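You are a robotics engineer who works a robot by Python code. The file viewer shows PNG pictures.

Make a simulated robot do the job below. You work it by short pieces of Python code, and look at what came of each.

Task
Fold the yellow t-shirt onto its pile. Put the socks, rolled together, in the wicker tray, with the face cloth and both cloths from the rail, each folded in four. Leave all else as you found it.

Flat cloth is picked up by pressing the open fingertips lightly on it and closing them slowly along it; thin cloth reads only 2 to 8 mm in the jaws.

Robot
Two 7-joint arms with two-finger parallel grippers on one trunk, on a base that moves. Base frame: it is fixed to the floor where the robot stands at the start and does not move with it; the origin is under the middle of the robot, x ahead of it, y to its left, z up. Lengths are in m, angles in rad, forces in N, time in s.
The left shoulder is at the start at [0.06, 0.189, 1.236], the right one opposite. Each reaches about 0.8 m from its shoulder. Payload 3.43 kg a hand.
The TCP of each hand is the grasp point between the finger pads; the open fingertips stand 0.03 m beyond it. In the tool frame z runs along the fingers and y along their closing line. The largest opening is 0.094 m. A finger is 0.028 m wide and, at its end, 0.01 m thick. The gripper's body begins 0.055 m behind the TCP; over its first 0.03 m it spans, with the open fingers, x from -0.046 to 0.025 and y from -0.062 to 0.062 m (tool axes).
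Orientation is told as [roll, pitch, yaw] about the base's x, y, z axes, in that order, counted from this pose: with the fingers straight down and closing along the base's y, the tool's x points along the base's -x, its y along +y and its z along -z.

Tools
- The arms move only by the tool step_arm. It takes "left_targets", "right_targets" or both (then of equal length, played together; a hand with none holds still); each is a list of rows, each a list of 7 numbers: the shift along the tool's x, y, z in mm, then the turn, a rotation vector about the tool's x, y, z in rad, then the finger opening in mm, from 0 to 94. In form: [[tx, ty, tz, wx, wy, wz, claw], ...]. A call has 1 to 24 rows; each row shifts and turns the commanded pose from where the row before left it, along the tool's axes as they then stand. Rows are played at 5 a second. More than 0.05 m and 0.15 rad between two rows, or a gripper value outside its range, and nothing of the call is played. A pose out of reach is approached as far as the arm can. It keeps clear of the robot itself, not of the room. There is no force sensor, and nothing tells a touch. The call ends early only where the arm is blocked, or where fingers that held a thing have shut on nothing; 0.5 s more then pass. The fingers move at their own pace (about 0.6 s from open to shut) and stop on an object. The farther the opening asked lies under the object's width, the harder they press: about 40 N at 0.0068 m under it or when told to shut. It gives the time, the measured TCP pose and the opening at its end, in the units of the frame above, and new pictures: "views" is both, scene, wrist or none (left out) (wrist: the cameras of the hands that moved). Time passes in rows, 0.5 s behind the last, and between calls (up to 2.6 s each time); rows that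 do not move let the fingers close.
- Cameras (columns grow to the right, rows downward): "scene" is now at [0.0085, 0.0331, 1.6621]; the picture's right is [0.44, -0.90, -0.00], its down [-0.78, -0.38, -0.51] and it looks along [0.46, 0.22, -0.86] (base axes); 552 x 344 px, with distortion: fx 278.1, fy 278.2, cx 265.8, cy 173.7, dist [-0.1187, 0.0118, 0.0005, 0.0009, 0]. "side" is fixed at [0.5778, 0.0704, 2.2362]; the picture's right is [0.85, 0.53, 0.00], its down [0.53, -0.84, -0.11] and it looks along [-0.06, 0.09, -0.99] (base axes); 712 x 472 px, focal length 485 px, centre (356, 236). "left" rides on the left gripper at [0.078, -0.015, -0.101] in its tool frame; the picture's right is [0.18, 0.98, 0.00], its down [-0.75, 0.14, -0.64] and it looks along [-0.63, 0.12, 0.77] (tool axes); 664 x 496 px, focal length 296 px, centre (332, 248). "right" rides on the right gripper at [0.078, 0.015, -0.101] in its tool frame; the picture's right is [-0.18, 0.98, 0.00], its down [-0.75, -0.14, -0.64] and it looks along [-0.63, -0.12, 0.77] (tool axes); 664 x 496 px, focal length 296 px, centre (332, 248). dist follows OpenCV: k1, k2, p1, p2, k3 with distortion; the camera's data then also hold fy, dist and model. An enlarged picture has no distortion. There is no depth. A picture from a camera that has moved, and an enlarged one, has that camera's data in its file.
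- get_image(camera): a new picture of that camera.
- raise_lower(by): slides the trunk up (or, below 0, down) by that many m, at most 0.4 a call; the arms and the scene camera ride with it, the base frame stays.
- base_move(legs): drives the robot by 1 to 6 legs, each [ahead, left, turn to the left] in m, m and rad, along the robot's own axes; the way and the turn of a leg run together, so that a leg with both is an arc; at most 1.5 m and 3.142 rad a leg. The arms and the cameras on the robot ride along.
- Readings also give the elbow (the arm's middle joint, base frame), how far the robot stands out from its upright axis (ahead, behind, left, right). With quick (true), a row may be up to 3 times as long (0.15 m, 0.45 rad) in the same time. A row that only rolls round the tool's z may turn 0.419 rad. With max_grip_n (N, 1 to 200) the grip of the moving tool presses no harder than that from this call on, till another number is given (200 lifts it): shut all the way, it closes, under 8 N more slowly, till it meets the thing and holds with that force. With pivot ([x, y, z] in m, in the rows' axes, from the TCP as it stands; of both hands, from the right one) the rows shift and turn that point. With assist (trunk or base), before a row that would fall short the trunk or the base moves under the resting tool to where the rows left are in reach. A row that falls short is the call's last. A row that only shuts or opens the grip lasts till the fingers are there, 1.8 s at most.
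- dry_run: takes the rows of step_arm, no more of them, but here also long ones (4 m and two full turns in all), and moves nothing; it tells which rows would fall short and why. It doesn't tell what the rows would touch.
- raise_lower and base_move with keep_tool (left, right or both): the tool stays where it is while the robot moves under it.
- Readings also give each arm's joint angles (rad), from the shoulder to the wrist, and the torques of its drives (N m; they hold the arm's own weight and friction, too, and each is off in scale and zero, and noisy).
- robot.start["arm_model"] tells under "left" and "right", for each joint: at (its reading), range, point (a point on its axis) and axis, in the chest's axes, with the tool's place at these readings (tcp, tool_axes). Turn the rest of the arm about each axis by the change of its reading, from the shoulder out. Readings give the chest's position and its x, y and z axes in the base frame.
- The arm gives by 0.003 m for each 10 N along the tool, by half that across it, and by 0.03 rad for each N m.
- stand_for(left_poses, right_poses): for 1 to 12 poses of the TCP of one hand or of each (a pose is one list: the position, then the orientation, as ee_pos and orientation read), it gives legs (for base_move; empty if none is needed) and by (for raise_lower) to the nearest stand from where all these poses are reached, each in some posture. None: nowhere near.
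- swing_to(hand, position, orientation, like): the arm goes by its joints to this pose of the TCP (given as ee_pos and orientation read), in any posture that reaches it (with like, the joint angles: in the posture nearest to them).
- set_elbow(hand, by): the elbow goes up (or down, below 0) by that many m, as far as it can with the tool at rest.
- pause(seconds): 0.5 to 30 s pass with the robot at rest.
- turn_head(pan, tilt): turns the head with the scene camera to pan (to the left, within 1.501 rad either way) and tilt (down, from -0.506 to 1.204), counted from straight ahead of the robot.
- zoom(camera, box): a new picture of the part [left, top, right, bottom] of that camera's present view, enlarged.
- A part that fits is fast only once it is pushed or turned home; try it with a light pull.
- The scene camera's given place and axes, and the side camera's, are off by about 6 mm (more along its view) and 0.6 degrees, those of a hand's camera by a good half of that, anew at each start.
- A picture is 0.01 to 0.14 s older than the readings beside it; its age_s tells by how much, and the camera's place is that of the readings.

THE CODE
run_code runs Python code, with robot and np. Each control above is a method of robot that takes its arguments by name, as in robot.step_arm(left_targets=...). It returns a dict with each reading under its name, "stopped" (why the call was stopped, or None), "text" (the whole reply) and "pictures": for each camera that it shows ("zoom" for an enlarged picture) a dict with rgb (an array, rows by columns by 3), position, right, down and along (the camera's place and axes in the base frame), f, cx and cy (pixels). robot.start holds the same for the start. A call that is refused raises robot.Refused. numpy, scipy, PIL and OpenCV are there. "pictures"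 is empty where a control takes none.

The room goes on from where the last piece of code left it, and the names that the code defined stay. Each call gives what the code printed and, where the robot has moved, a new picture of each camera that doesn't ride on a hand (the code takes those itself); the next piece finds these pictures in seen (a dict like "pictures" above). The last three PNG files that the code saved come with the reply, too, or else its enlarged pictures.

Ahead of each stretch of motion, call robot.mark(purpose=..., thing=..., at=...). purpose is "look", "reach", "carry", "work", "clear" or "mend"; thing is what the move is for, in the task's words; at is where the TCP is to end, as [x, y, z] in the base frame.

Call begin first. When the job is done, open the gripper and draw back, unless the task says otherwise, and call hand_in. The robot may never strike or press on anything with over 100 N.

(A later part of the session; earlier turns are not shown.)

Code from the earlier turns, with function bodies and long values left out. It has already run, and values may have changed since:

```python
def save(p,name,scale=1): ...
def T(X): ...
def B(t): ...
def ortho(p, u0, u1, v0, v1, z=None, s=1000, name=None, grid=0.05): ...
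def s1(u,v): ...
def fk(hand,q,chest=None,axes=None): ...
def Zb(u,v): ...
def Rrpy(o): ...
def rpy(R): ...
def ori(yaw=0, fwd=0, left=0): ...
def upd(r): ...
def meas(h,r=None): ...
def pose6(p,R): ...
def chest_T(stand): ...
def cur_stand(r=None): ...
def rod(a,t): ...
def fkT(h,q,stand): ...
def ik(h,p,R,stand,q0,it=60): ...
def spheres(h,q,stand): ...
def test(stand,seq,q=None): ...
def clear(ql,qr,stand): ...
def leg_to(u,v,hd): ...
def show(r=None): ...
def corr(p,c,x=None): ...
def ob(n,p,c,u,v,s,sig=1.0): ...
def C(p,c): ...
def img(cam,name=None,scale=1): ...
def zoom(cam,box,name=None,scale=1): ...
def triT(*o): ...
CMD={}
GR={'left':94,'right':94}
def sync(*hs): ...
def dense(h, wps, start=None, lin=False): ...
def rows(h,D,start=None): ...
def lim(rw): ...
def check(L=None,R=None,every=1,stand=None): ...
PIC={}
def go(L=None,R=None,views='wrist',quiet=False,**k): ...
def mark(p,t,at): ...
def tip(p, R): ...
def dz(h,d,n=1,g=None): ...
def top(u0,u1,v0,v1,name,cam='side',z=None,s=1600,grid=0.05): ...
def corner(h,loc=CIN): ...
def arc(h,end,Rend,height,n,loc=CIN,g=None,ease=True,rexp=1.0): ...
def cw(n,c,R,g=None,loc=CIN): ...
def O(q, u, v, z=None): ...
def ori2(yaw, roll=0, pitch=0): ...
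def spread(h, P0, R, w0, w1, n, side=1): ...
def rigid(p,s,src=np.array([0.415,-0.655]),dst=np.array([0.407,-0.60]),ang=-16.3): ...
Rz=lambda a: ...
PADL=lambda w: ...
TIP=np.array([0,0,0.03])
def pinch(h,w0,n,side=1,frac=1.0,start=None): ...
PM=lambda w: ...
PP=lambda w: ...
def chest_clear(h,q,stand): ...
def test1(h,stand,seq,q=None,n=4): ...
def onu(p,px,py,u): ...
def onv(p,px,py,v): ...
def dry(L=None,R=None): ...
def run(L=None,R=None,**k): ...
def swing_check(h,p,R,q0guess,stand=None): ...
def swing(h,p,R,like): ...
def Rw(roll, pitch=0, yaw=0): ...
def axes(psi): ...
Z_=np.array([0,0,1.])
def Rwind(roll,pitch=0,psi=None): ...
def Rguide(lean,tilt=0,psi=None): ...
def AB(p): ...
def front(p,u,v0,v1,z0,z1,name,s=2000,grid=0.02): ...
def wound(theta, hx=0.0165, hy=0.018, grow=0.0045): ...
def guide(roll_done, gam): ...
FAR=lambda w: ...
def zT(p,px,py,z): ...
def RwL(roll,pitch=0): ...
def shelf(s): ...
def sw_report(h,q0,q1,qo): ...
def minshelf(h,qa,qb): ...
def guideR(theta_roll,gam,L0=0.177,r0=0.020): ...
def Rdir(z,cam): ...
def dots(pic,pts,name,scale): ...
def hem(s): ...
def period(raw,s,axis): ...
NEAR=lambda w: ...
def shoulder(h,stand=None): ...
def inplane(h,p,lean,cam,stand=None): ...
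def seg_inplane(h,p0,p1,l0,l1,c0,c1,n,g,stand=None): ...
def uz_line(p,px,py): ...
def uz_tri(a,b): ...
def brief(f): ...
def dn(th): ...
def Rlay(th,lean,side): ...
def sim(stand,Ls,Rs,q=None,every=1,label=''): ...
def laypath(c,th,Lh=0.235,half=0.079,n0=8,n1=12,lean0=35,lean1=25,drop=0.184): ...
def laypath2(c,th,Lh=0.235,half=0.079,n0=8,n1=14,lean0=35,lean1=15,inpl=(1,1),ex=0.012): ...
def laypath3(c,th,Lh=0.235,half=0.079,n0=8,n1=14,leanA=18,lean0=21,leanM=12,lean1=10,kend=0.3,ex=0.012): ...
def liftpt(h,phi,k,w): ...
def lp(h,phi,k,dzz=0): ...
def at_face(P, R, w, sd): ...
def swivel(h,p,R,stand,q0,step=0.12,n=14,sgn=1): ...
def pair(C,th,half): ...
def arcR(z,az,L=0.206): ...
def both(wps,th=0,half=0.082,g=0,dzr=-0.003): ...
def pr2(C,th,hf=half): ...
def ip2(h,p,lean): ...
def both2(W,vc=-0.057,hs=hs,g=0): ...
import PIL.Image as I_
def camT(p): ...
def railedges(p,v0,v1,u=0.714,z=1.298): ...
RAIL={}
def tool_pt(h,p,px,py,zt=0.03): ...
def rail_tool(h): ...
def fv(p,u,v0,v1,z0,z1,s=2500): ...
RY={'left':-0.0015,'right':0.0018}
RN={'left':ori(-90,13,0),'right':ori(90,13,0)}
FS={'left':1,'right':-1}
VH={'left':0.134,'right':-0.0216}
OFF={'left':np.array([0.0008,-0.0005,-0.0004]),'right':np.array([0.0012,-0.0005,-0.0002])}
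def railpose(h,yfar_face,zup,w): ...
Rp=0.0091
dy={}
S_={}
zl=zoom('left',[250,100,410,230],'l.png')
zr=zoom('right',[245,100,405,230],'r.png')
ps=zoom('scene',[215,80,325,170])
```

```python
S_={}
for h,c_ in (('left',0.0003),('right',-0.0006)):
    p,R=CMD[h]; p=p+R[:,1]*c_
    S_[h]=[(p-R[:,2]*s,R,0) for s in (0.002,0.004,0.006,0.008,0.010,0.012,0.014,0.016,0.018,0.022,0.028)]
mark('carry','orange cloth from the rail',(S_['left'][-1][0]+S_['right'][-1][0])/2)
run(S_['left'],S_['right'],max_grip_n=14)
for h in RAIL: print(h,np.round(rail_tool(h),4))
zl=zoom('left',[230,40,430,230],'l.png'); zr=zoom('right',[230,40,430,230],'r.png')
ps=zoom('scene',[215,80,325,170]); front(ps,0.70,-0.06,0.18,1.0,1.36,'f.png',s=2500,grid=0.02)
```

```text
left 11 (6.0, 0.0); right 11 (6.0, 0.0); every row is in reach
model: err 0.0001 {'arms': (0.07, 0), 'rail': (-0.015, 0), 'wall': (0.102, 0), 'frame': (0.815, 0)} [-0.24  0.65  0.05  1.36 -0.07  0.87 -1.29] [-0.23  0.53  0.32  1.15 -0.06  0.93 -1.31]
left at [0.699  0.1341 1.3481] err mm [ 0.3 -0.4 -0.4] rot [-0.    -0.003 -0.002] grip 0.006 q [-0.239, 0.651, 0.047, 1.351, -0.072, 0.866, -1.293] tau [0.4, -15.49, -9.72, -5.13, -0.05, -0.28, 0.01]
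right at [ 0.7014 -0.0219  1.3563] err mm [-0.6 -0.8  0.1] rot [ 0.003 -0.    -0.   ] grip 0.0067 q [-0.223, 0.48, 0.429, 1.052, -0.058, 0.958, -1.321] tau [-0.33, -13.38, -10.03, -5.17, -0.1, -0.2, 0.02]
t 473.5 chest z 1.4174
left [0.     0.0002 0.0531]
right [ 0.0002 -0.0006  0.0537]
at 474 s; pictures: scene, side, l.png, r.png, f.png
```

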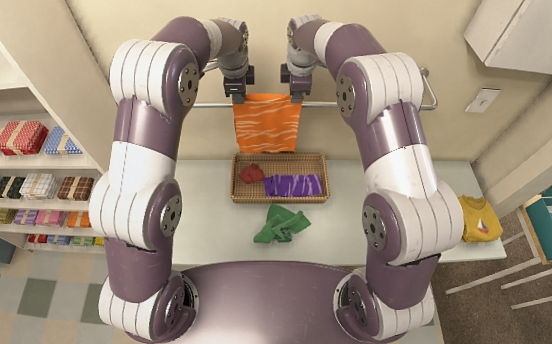

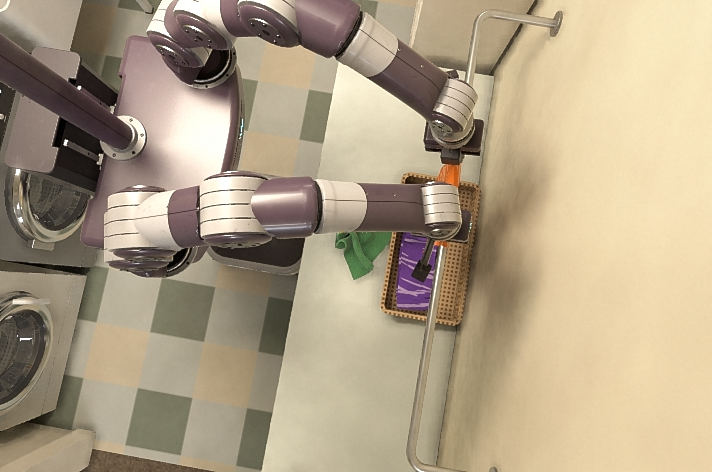

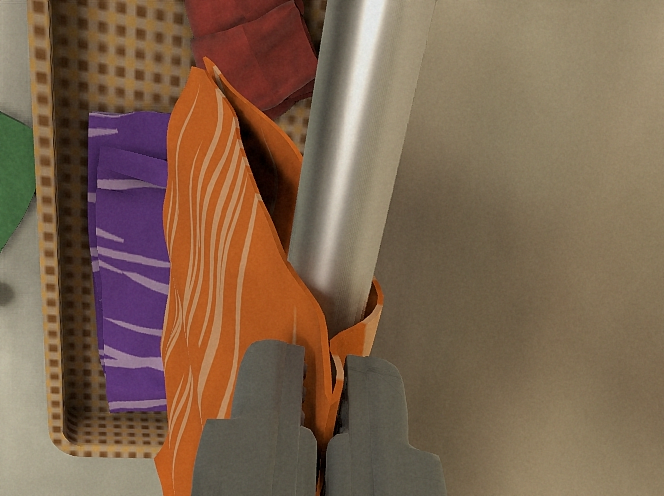

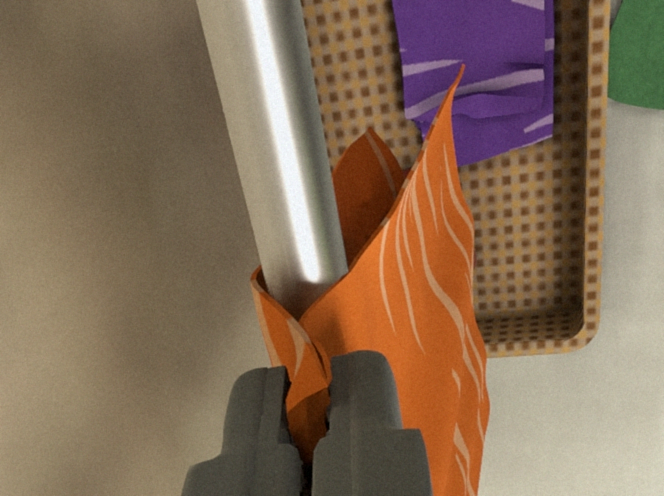

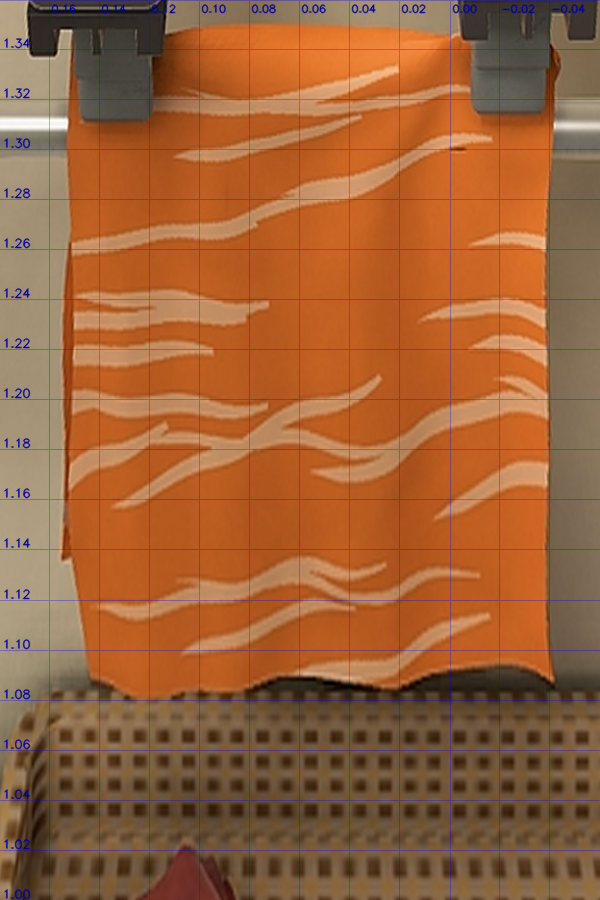

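```python
def wp(h,nn,u,z,lean):
    v=VH[h]+(0.0005 if h=='left' else -0.0005); return (nn,np.array([u,v,z+(0.006 if h=='right' else 0)]),ori(-90 if h=='left' else 90,lean,0),0)
S_={h:dense(h,[wp(h,4,0.69,1.41,30),wp(h,5,0.645,1.50,52),wp(h,3,0.59,1.505,52),wp(h,5,0.565,1.36,32)]) for h in RAIL}
q=sim(cur_stand(),S_['left'],S_['right'],every=4)
mark('carry','orange cloth from the rail',(S_['left'][-1][0]+S_['right'][-1][0])/2)
run(S_['left'],S_['right'],max_grip_n=25)
save(PIC['left'],'l.png'); save(PIC['right'],'r.png')
ps=zoom('scene',[215,100,325,200]); front(ps,0.585,-0.08,0.20,1.04,1.36,'f.png',s=2500,grid=0.02)
```

```text
0 L [-0.25  0.6   0.06  1.4  -0.1   0.8  -1.27] R [-0.23  0.41  0.46  1.1  -0.09  0.88 -1.29] [0.0, 0.0] {'arms': 0.07, 'rail': 0.026, 'wall': 0.115, 'frame': 0.816} ch 0.249 0.242 shelf 0.327 hem -0.033
 4 L [-0.29  0.33  0.11  1.64 -0.33  0.51 -1.04] R [-0.27  0.09  0.57  1.32 -0.27  0.6  -1.12] [0.0, 0.0] {'arms': 0.071, 'rail': 0.094, 'wall': 0.154, 'frame': 0.815} ch 0.278 0.268 shelf 0.327 hem -0.017
 8 L [-0.36 -0.02  0.25  1.83 -0.96  0.35 -0.41] R [-0.34 -0.28  0.73  1.5  -0.72  0.41 -0.68] [0.0, 0.0001] {'arms': 0.071, 'rail': 0.174, 'wall': 0.192, 'frame': 0.818} ch 0.289 0.278 shelf 0.329 hem 0.021
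 12 L [-0.43 -0.16  0.22  2.01 -0.85  0.43 -0.47] R [-0.41 -0.24  0.34  1.93 -0.77  0.44 -0.57] [0.0, 0.0] {'arms': 0.071, 'rail': 0.198, 'wall': 0.255, 'frame': 0.825} ch 0.244 0.25 shelf 0.338 hem 0.084
 16 L [-0.39  0.01  0.35  2.05 -0.79  0.29 -0.46] R [-0.37 -0.07  0.47  1.98 -0.68  0.31 -0.59] [0.0, 0.0] {'arms': 0.071, 'rail': 0.12, 'wall': 0.271, 'frame': 0.824} ch 0.169 0.173 shelf 0.337 hem 0.1
left 17 (45.9, 0.077); right 17 (45.9, 0.077); every row is in reach
model: err 0.0001 {'arms': (0.07, 0), 'rail': (0.026, 0), 'wall': (0.115, 0), 'frame': (0.815, 1)} [-0.39  0.01  0.35  2.05 -0.79  0.29 -0.46] [-0.37 -0.07  0.47  1.98 -0.68  0.31 -0.59]
left at [0.5669 0.1344 1.3591] err mm [ 1.9 -0.1 -0.9] rot [ 0.003 -0.001  0.003] grip 0.0055 q [-0.396, 0.07, 0.262, 2.098, -0.855, 0.283, -0.393] tau [0.03, -8.86, -7.92, -4.9, -0.17, -0.18, 0.03]
right at [ 0.5662 -0.0231  1.3658] err mm [ 1.2 -1.  -0.2] rot [ 0.     0.004 -0.002] grip 0.0025 q [-0.368, 0.009, 0.328, 2.058, -0.716, 0.293, -0.56] tau [0.05, -7.09, -7.11, -4.56, -0.26, -0.32, 0.03]
t 478.6 chest z 1.418
at 479 s; pictures: scene, side, l.png, r.png, f.png
```

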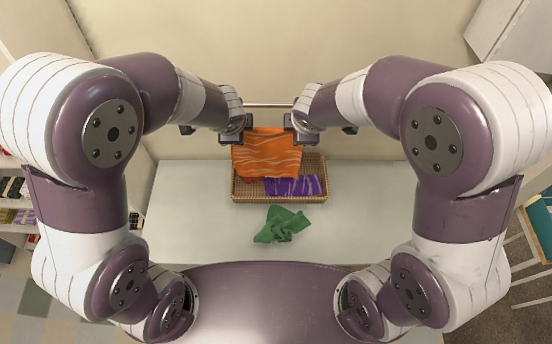

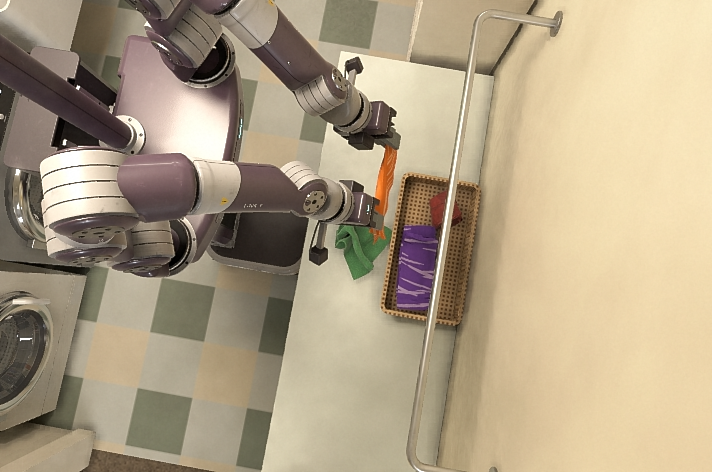

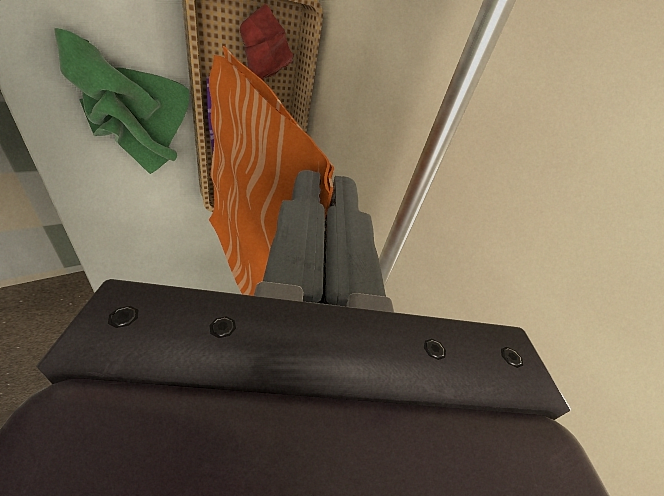

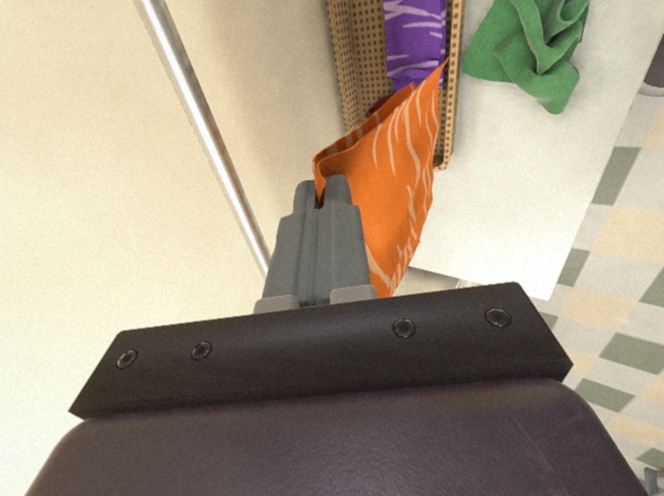

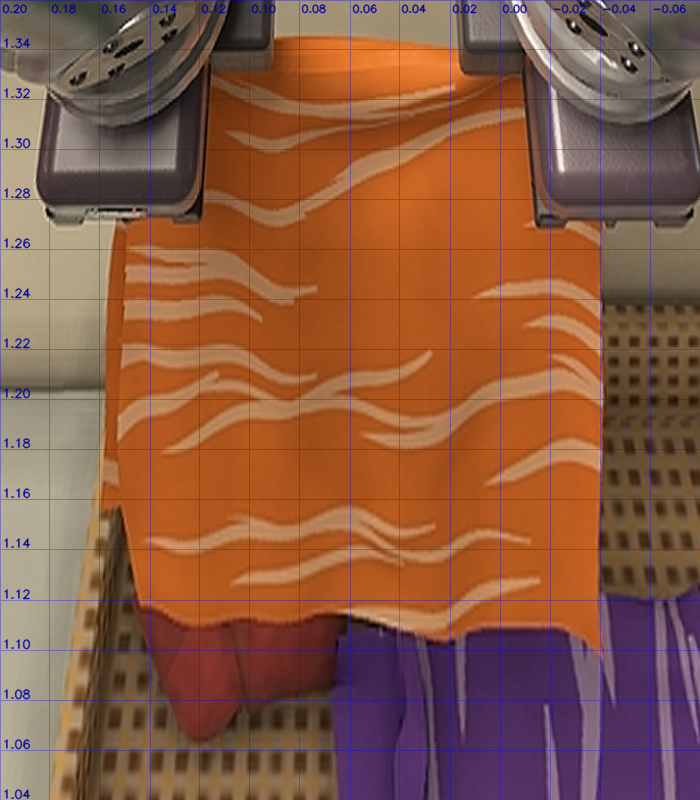

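```python
mark('carry','orange cloth from the rail',(0.56,-0.325,1.36))
r=upd(robot.base_move(legs=[leg_to(0.113,-0.32,0.0)])); sync()
r=upd(robot.raise_lower(by=-0.182)); sync(); show()
o=laypath3((0.578,-0.345),0,Lh=0.227,n0=9,n1=14,leanA=24,lean0=27,leanM=14,lean1=4,kend=0.3,ex=0.012,half=0.0785)
Ls,Rs=o['left'],[(p-Z_*0.002*i/22,R,g) for i,(p,R,g) in enumerate(o['right'])]
mark('carry','orange cloth from the rail',(Ls[-1][0]+Rs[-1][0])/2)
run(Ls,Rs)
zoom('left',[230,90,500,290],'l.png'); zoom('right',[160,90,430,290],'r.png')
top(0.40,0.74,-0.50,-0.19,'t.png',s=2500,grid=0.02)
```

```text
t 484.7 stopped None stand [ 0.1116 -0.3249 -0.0046  1.2365]
left [ 0.5562 -0.2512  1.1782] z [ 0.533  0.002 -0.846] y [0.846 0.003 0.533] grip 0.0053 q [-0.394, 0.061, 0.272, 2.093, -0.846, 0.281, -0.4] tau [0.01, -8.25, -7.24, -4.2, -0.06, -0.06, -0.09]
right [ 0.555  -0.4081  1.1842] z [ 0.527 -0.001 -0.85 ] y [-0.85   0.002 -0.527] grip 0.0025 q [-0.37, -0.003, 0.351, 2.046, -0.717, 0.293, -0.559] tau [0.07, -6.94, -6.83, -4.42, -0.29, -0.21, 0.05]
left 23 (23.0, 0.047); right 23 (23.1, 0.042); every row is in reach
model: err 0.0002 {'arms': (0.043, 22), 'rail': (0.068, 8), 'wall': (0.138, 8), 'frame': (0.403, 8)} [-0.43  0.63  1.08  1.34 -0.6   0.03 -0.54] [-0.32  0.56  1.2   1.29 -0.52  0.03 -0.74]
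left at [ 0.4615 -0.2682  0.8398] err mm [-1.5 -1.9 -0.1] rot [ 0.002 -0.001  0.004] grip 0.0053 q [-0.44, 0.597, 1.121, 1.319, -0.581, 0.044, -0.545] tau [0.6, -11.76, -6.8, -1.45, 0.0, -0.17, 0.02]
right at [ 0.4621 -0.4244  0.8377] err mm [-0.8 -0.7 -0.2] rot [-0.001  0.004  0.001] grip 0.0025 q [-0.312, 0.541, 1.22, 1.286, -0.504, 0.033, -0.759] tau [-0.54, -9.75, -6.22, -0.85, 0.0, 0.01, 0.01]
t 490.6 chest z 1.2366
at 491 s; pictures: scene, side, l.png, r.png, t.png
```

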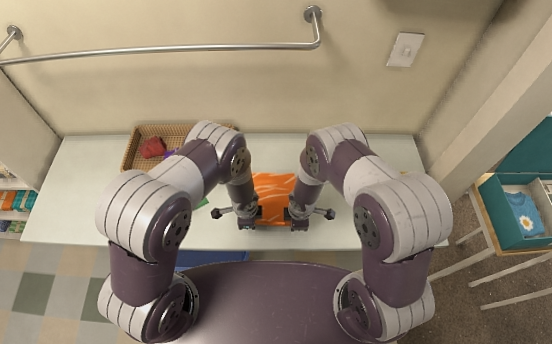

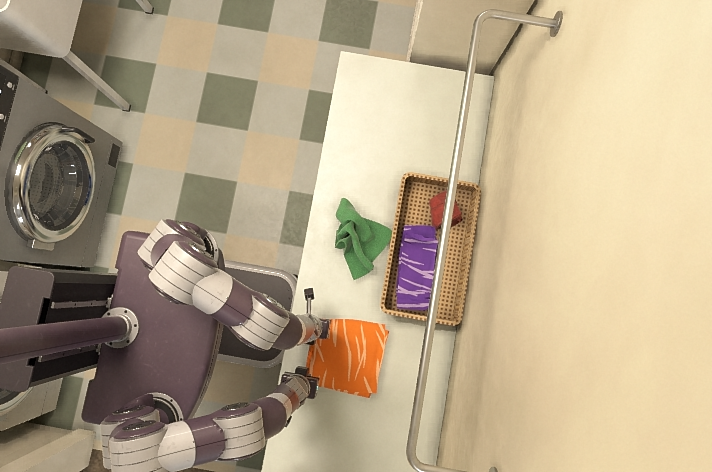

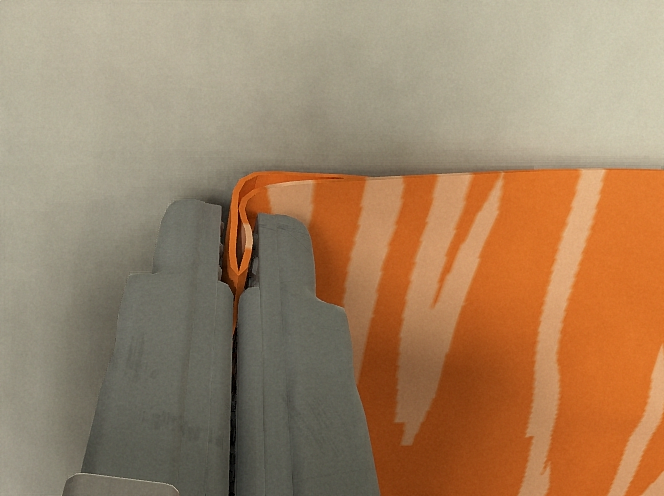

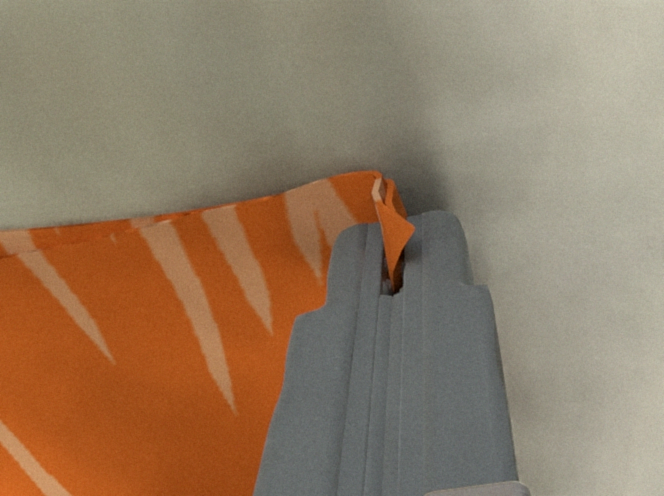

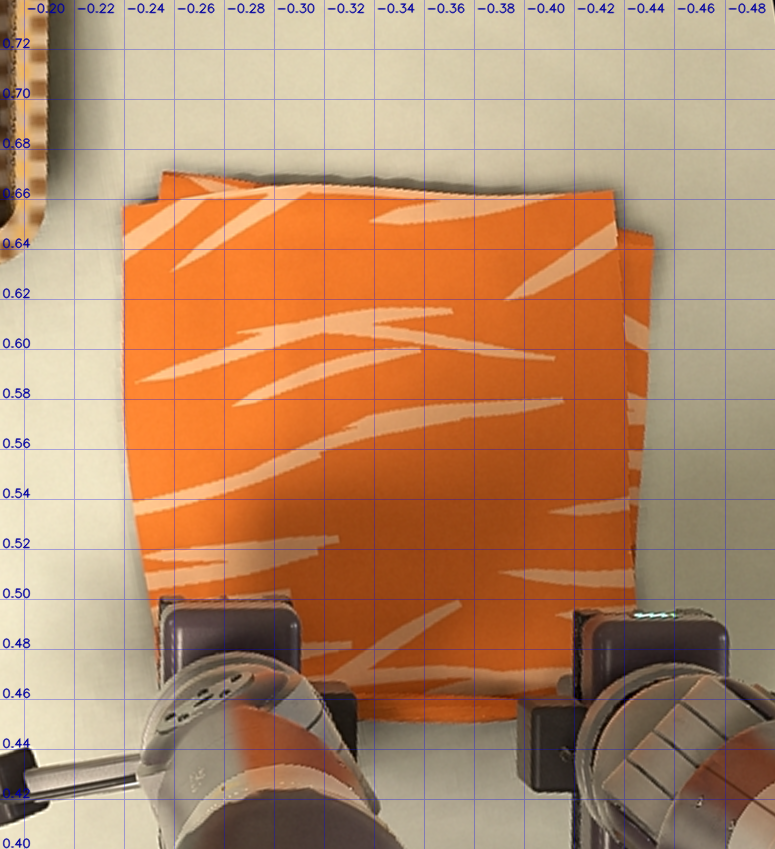

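```python
VC=-0.345
def both3(W,half=0.0785,vc=VC,k=1.0,dzr=-0.001):
    o={}
    for h,sd in (('left',1),('right',-1)):
        w=[]
        for nn,u,z,lean,kk in W:
            p=np.array([u,vc+sd*half,z+(dzr if h=='right' else 0)])
            a=p-shoulder(h); a[2]=0; a/=np.linalg.norm(a); a=kk*a+(1-kk)*np.array([1.,0,0]); a/=np.linalg.norm(a); l=np.radians(lean)
            w.append(cw(nn,p,Rdir(a*np.sin(l)-Z_*np.cos(l),np.array([0,sd*1.,0])),0,TIP))
        o[h]=dense(h,w)
    return o['left'],o['right']
Ls,Rs=both3([(4,0.54,0.93,7,0.7),(5,0.66,1.085,27,0.7),(4,0.765,1.085,42,0.7)])
q=sim(cur_stand(),Ls,Rs,every=3)
mark('mend','orange cloth, tucked hem',(Ls[-1][0]+Rs[-1][0])/2)
run(Ls,Rs)
pl=zoom('left',[130,0,430,230],'l.png'); pr=zoom('right',[230,0,530,230],'r.png')
ps=zoom('scene',[225,120,335,200],'z.png',1.4)
```

```text
0 L [-0.4   0.63  0.89  1.51 -0.56  0.04 -0.61] R [-0.3   0.56  1.02  1.46 -0.48  0.03 -0.8 ] [0.0, 0.0002] {'arms': 0.045, 'rail': 0.209, 'wall': 0.319, 'frame': 0.442} ch 0.109 0.116 shelf 0.737 hem 0.18
 3 L [-0.34  0.9  -0.07  2.07 -0.1   0.12 -1.12] R [-0.25  0.81  0.09  2.03 -0.1   0.1  -1.22] [0.0, 0.0001] {'arms': 0.062, 'rail': 0.171, 'wall': 0.265, 'frame': 0.425} ch 0.157 0.164 shelf 0.728 hem 0.096
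 6 L [-0.3   0.7  -0.17  2.07 -0.17  0.22 -1.11] R [-0.22  0.61 -0.02  2.03 -0.14  0.2  -1.23] [0.0, 0.0] {'arms': 0.081, 'rail': 0.124, 'wall': 0.217, 'frame': 0.413} ch 0.209 0.217 shelf 0.721 hem 0.046
 9 L [-0.26  0.73 -0.21  1.95 -0.33  0.15 -1.01] R [-0.2   0.64 -0.06  1.9  -0.27  0.13 -1.14] [0.0002, 0.0002] {'arms': 0.086, 'rail': 0.066, 'wall': 0.164, 'frame': 0.405} ch 0.248 0.252 shelf 0.713 hem -0.007
 12 L [-0.23  0.99 -0.42  1.86 -1.77  0.06  0.38] R [-0.17  0.54  0.47  1.38 -0.92  0.05 -0.53] [0.0002, 0.0001] {'arms': 0.088, 'rail': 0.047, 'wall': 0.093, 'frame': 0.404} ch 0.223 0.227 shelf 0.707 hem -0.033
left 13 (45.5, 0.07); right 13 (45.5, 0.07); every row is in reach
model: err 0.0002 {'arms': (0.045, 0), 'rail': (0.047, 12), 'wall': (0.093, 12), 'frame': (0.404, 11)} [-0.23  0.99 -0.42  1.86 -1.77  0.06  0.38] [-0.17  0.54  0.47  1.38 -0.92  0.05 -0.53]
left at [ 0.744  -0.2641  1.107 ] err mm [-1.2 -0.6 -0.3] rot [ 0.003  0.004 -0.   ] grip 0.0054 q [-0.239, 0.616, 0.29, 1.485, -1.248, 0.066, -0.145] tau [0.32, -15.26, -10.02, -4.69, 0.01, -0.12, -0.04]
right at [ 0.7436 -0.4262  1.1059] err mm [-1.4 -0.6 -0.4] rot [-0.001  0.003 -0.001] grip 0.0025 q [-0.171, 0.511, 0.48, 1.388, -0.909, 0.054, -0.538] tau [-0.04, -13.6, -9.74, -4.61, -0.07, -0.31, 0.0]
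t 495.0 chest z 1.2352
at 495 s; pictures: scene, side, l.png, r.png, z.png
```

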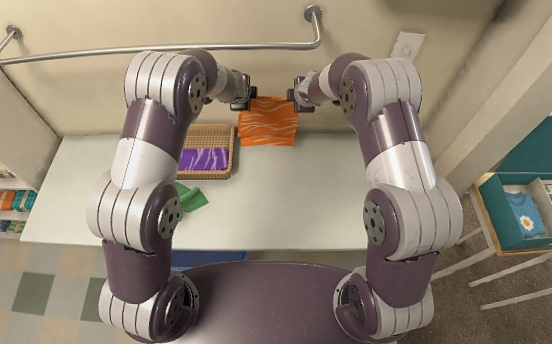

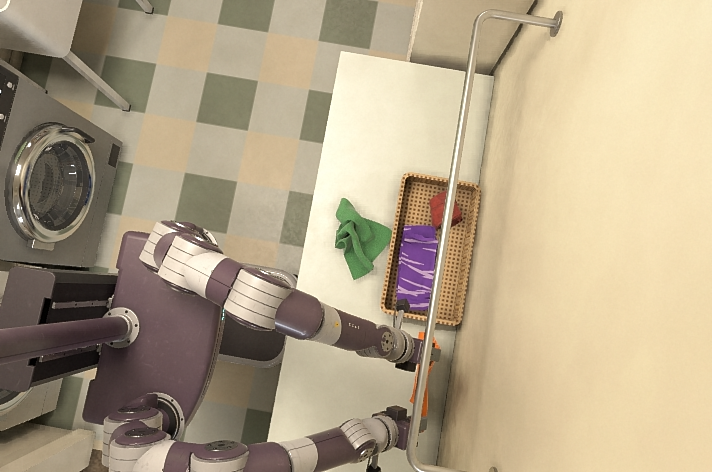

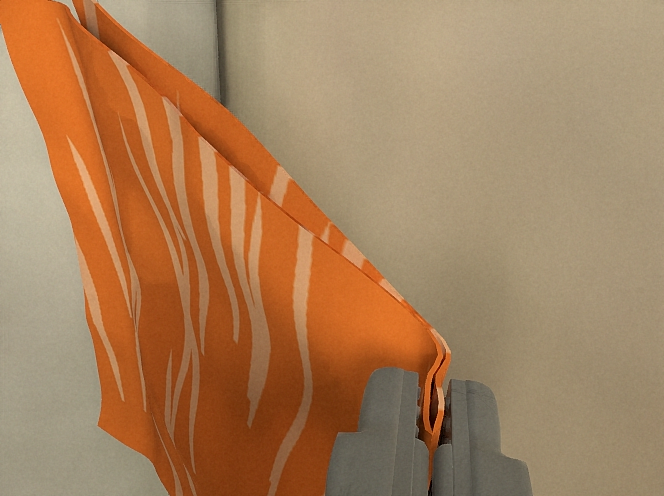

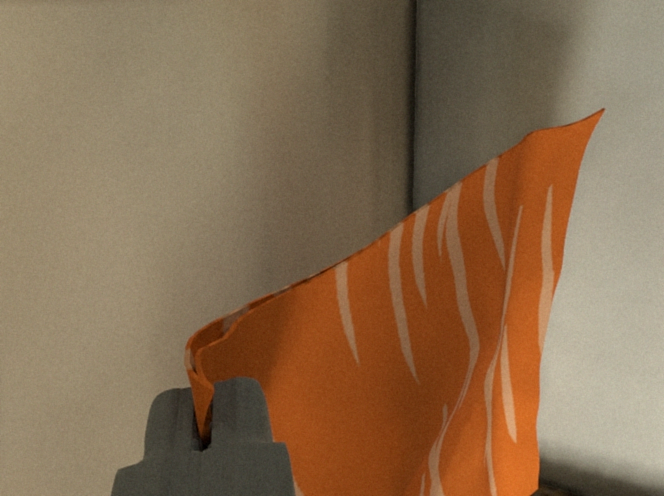

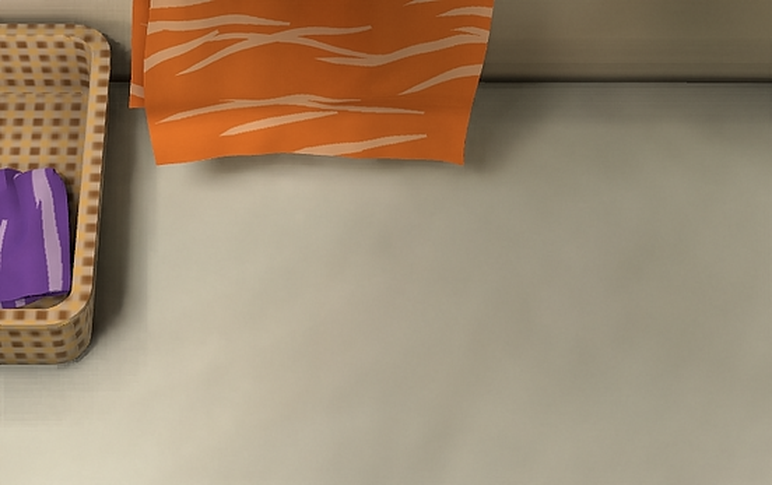

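```python
a=zoom('right',[400,20,530,130]); 
upd(robot.pause(seconds=5))
b=zoom('right',[400,20,530,130])
I_.fromarray(np.hstack([a['rgb'],b['rgb']])).save('cmp.png')
pr=img('right','r.png'); pl=img('left','l.png')
```

```text
at 504 s; pictures: scene, side, cmp.png, r.png, l.png
```

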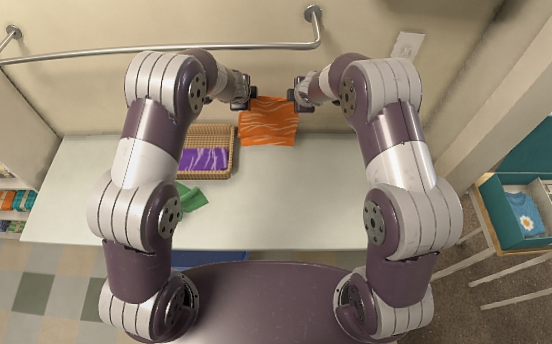

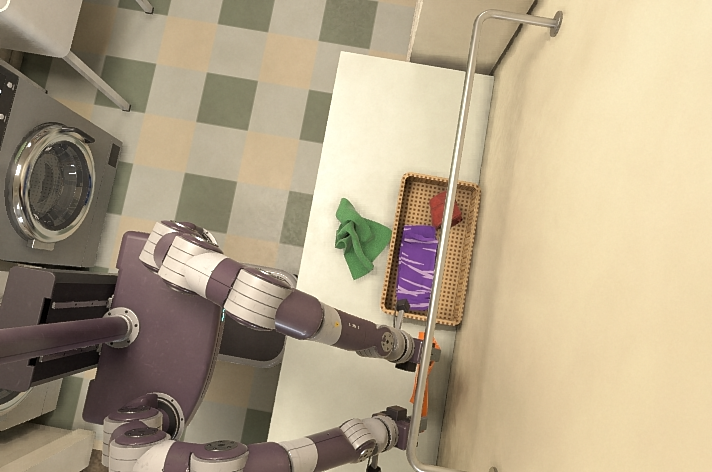

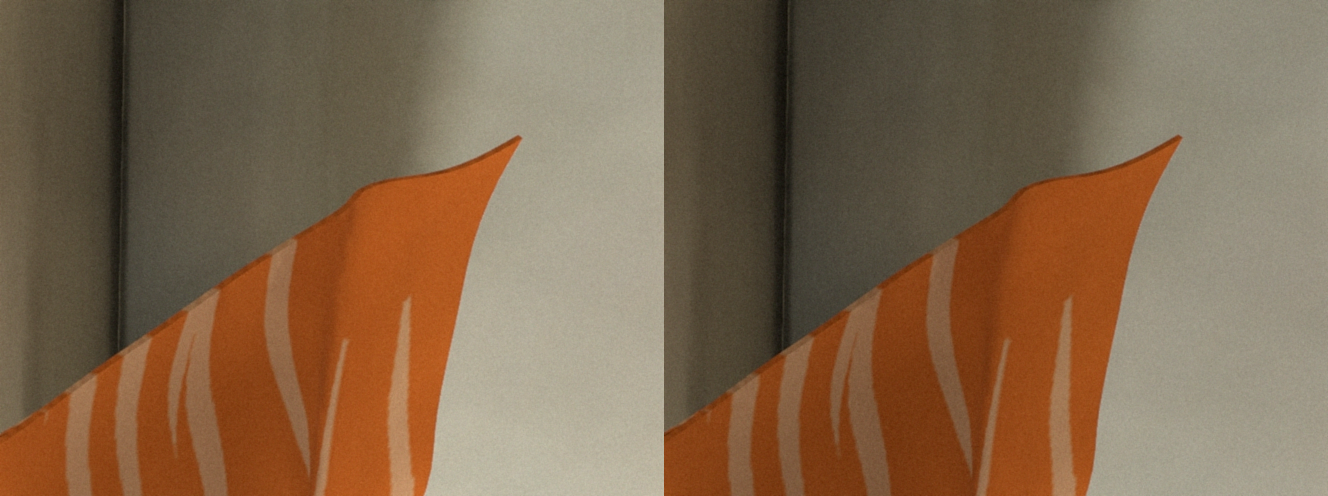

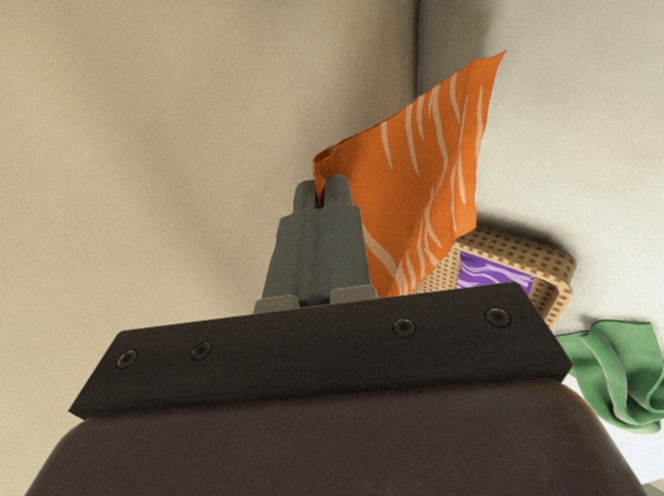

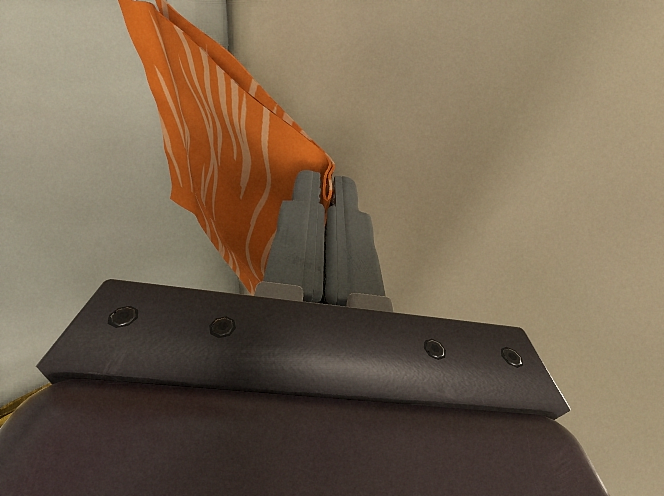

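```python
ps=zoom('scene',[225,120,335,200])
tipR=triT((b,521,136),(ps,463/1.4,163/1.4),(pl,171,203)); print(tipR)
print('cr',triT((b,362,187),(pl,196,214)))
for px in ((521,136),(440,171),(362,187),(295,240),(220,288),(100,372)): print(px,onv(b,*px,tipR[0][1]))
print('left tip',triT((pr,476,228),(ps,157/1.4,164/1.4)))
```

```text
(array([ 0.7533, -0.4301,  0.8516]), [0.0049, 0.0016, 0.0056])
cr (array([ 0.7697, -0.4316,  0.8818]), [0.005, 0.005])
(521, 136) [ 0.7596 -0.4301  0.8465]
(440, 171) [ 0.7663 -0.4301  0.8678]
(362, 187) [ 0.7768 -0.4301  0.8771]
(295, 240) [ 0.7761 -0.4301  0.9069]
(220, 288) [ 0.7779 -0.4301  0.9313]
(100, 372) [ 0.7789 -0.4301  0.9689]
left tip (array([ 0.7525, -0.2386,  0.8556]), [0.0013, 0.0013])
at 506 s; pictures: 854_zoom.png
```

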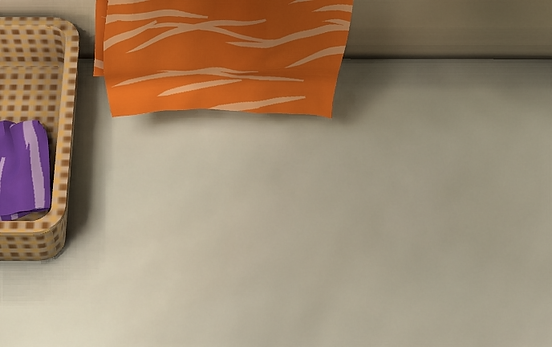

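```python
Ls,Rs=both3([(3,0.762,1.046,40,0.7),(2,0.742,1.034,37,0.7),(3,0.712,1.024,33,0.7),(3,0.68,1.012,28,0.7),(2,0.652,0.996,24,0.7),(2,0.612,0.968,18,0.7)])
mark('carry','orange cloth from the rail',(Ls[-1][0]+Rs[-1][0])/2)
run(Ls,Rs)
pl=zoom('left',[200,0,560,260],'l.png'); pr=zoom('right',[100,0,460,260],'r.png')
top(0.50,0.80,-0.50,-0.19,'t.png',s=2500,grid=0.02)
```

```text
left 15 (25.1, 0.053); right 15 (25.1, 0.052); every row is in reach
model: err 0.0002 {'arms': (0.082, 14), 'rail': (0.056, 0), 'wall': (0.093, 0), 'frame': (0.404, 0)} [-0.3   0.9  -0.18  2.05 -0.48  0.07 -0.8 ] [-0.22  0.83 -0.05  2.02 -0.55  0.04 -0.82]
left at [ 0.602  -0.2656  0.9956] err mm [-1.  -1.  -0.9] rot [-0.     0.003  0.005] grip 0.0054 q [-0.304, 0.888, -0.166, 2.047, -0.511, 0.068, -0.763] tau [0.01, -14.37, -7.54, -2.7, -0.13, -0.27, 0.06]
right at [ 0.6025 -0.4256  0.9954] err mm [-0.3 -0.8 -0.1] rot [-0.002  0.     0.002] grip 0.0025 q [-0.216, 0.791, 0.002, 1.997, -0.572, 0.042, -0.798] tau [-0.47, -12.84, -7.25, -2.63, -0.04, -0.25, 0.02]
t 510.0 chest z 1.2352
at 510 s; pictures: scene, side, l.png, r.png, t.png
```

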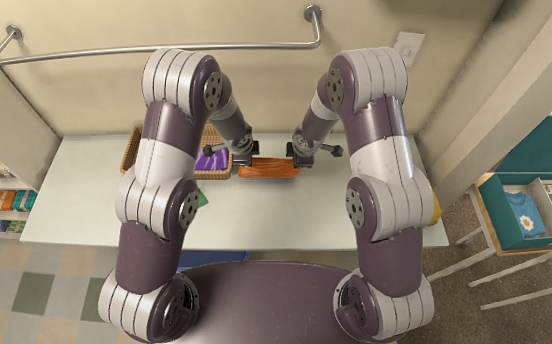

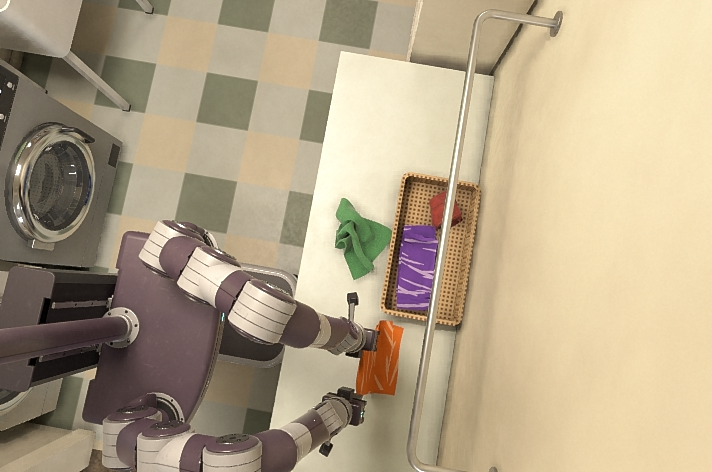

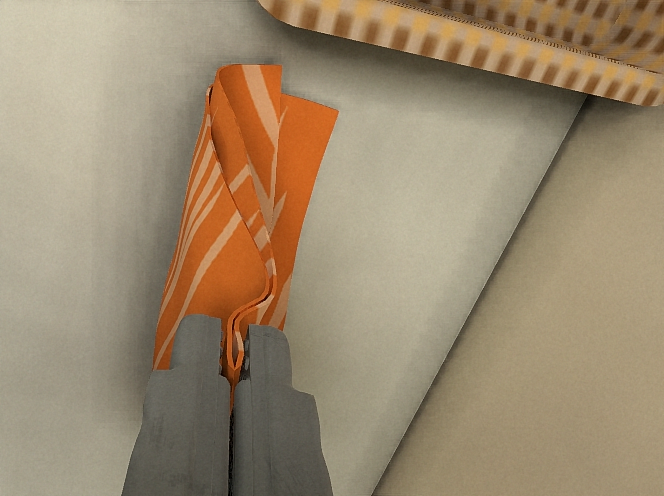

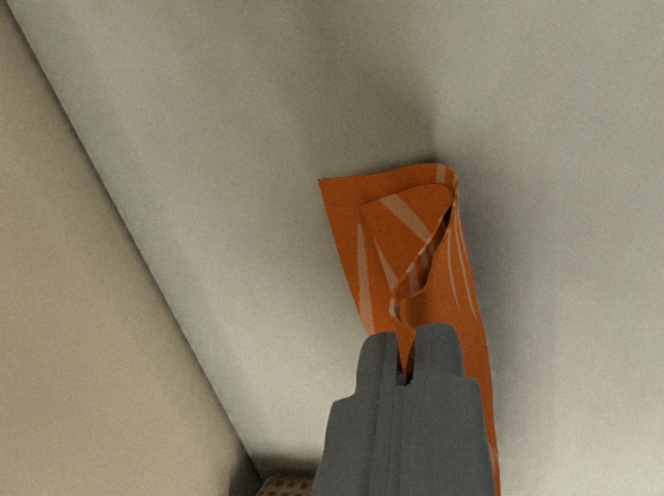

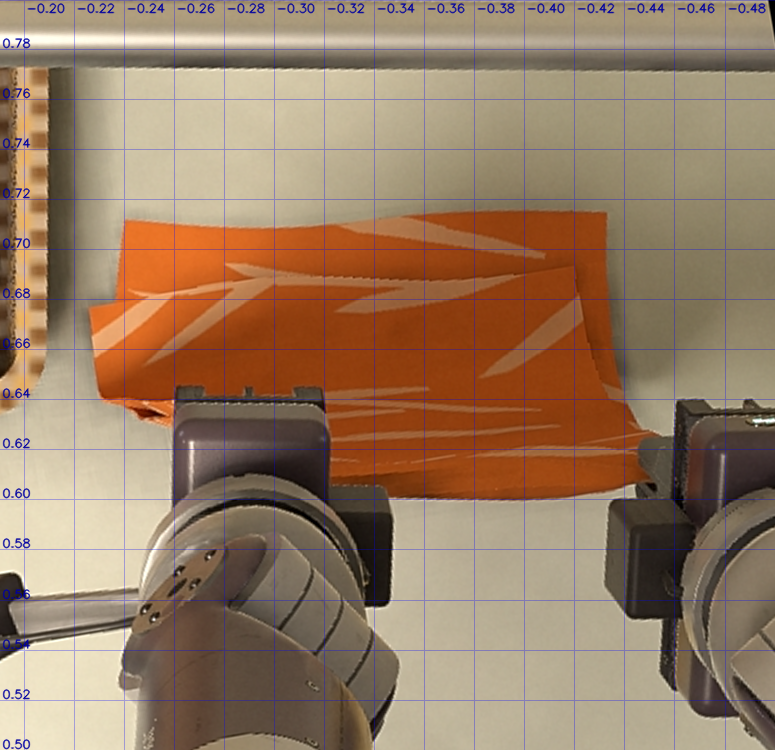

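```python
Ls,Rs=both3([(4,0.535,0.895,9,0.5),(4,0.470,0.825,4,0.3),(2,0.461,0.8055,1,0.3)])
mark('carry','orange cloth from the rail',(Ls[-1][0]+Rs[-1][0])/2)
n_=len(Ls)
for h,sd,S in (('left',1,Ls),('right',-1,Rs)):
    p,R,_=S[-1]; P0=p+R@TIP
    S+=[at_face(P0,R,w,sd) for w in (17,26,34)]
    p=S[-1][0]; e=np.array([1.,0,0])
    S+=[(p-e*0.004,R,34),(p-e*0.008,R,34),(p-e*0.008+Z_*0.012,R,34),(p-e*0.002+Z_*0.035,R,34)]
run(Ls,Rs,max_grip_n=40)
save(PIC['left'],'l.png'); save(PIC['right'],'r.png')
top(0.40,0.74,-0.50,-0.19,'t.png',s=2500,grid=0.02)
```

```text
left 17 (26.7, 0.039); right 17 (26.7, 0.039); every row is in reach
model: err 0.0002 {'arms': (0.025, 9), 'rail': (0.157, 0), 'wall': (0.229, 0), 'frame': (0.415, 0)} [-0.45  0.63  0.84  1.65 -0.94  0.01 -0.18] [-0.33  0.54  0.99  1.59 -0.77  0.01 -0.48]
left at [ 0.44   -0.2675  0.8693] err mm [-1.4 -1.1 -0.9] rot [0.    0.001 0.   ] grip 0.034 q [-0.456, 0.623, 0.852, 1.646, -0.866, 0.007, -0.248] tau [0.0, -11.73, -6.75, -0.99, 0.0, -0.02, 0.02]
right at [ 0.4404 -0.4242  0.8683] err mm [-1.1 -0.6 -0.9] rot [-0.002 -0.002  0.003] grip 0.0344 q [-0.332, 0.517, 1.025, 1.574, -0.754, 0.01, -0.494] tau [-0.41, -9.81, -6.19, -0.5, 0.02, 0.03, 0.02]
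t 514.3 chest z 1.2351
at 514 s; pictures: scene, side, l.png, r.png, t.png
```

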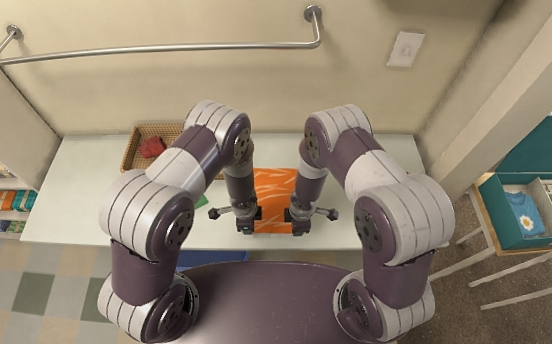

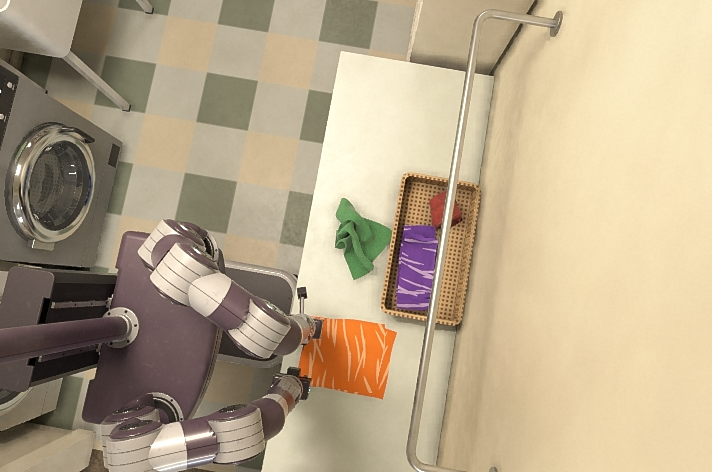

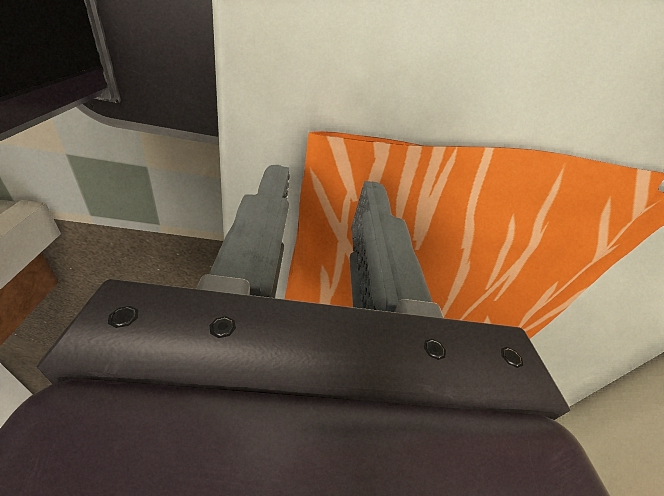

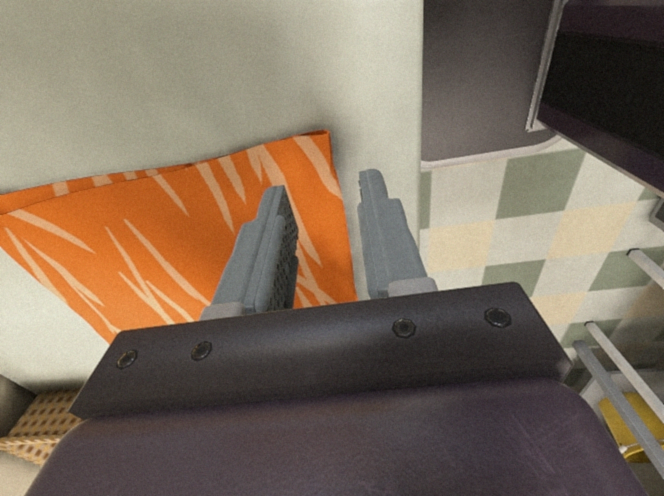

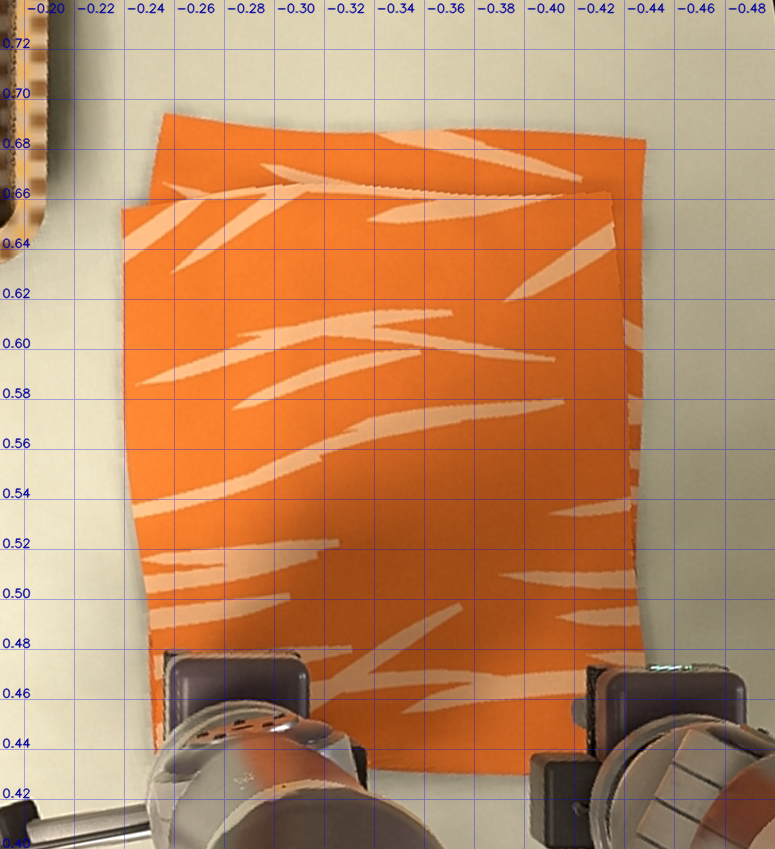

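```python
P0=np.array([0.640,-0.336,0.8008]); P1=P0+[0.017,-0.014,0]
R0=ori(-174,0,0); R1=ori(-179,0,0)
Ls=dense('left',[cw(6,(0.55,-0.295,0.85),ori(-130,0,0),70,TIP),cw(6,P0+Z_*0.022,R0,90,TIP),cw(3,P0,R0,90,TIP)]); Ls+=[Ls[-1]]
g0=dict(GR); GR['left']=90
Ls+=dense('left',[cw(5,P1,R1,90,TIP)],start=Ls[-1][:2],lin=True); GR.update(g0)
p=Ls[-1][0]; Ls+=[(p,R1,90),(p+Z_*0.012,R1,90),(p+Z_*0.032,R1,60)]
Rs=dense('right',[cw(12,(0.47,-0.43,0.84),ori(5,0,2),30,TIP)]); Rs+=[Rs[-1]]*(len(Ls)-len(Rs))
mark('work','orange cloth, square the layers',P1+Z_*0.03)
run(Ls,Rs)
ortho(PIC['left'],0.60,0.73,-0.48,-0.22,z=0.803,s=3500,name='lo.png',grid=0.01)
save(PIC['right'],'r.png')
top(0.40,0.74,-0.50,-0.19,'t.png',s=2500,grid=0.02)
```

```text
left 24 (21.9, 0.128); right 24 (2.5, 0.124); every row is in reach
model: err 0.0002 {'arms': (0.021, 1), 'rail': (0.13, 9), 'wall': (0.096, 20), 'frame': (0.452, 11)} [-0.41  1.64 -0.39  1.14  0.    0.75 -2.71] [-0.26  1.    0.2   2.01 -0.4  -0.08  0.57]
left at [ 0.6565 -0.3506  0.8626] err mm [-0.5 -0.6 -0.2] rot [ 0.002  0.003 -0.   ] grip 0.0596 q [-0.414, 1.604, -0.342, 1.136, 0.0, 0.744, -2.709] tau [-0.47, -19.45, -9.63, -4.44, 0.0, 0.03, -0.01]
right at [ 0.4696 -0.4312  0.8695] err mm [-0.4 -0.1 -0.5] rot [ 0.    -0.001  0.003] grip 0.0314 q [-0.253, 0.974, 0.239, 2.004, -0.375, -0.093, 0.534] tau [-0.44, -12.25, -5.3, -0.15, 0.05, 0.01, -0.02]
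t 522.2 chest z 1.2348
at 522 s; pictures: scene, side, lo.png, r.png, t.png
```

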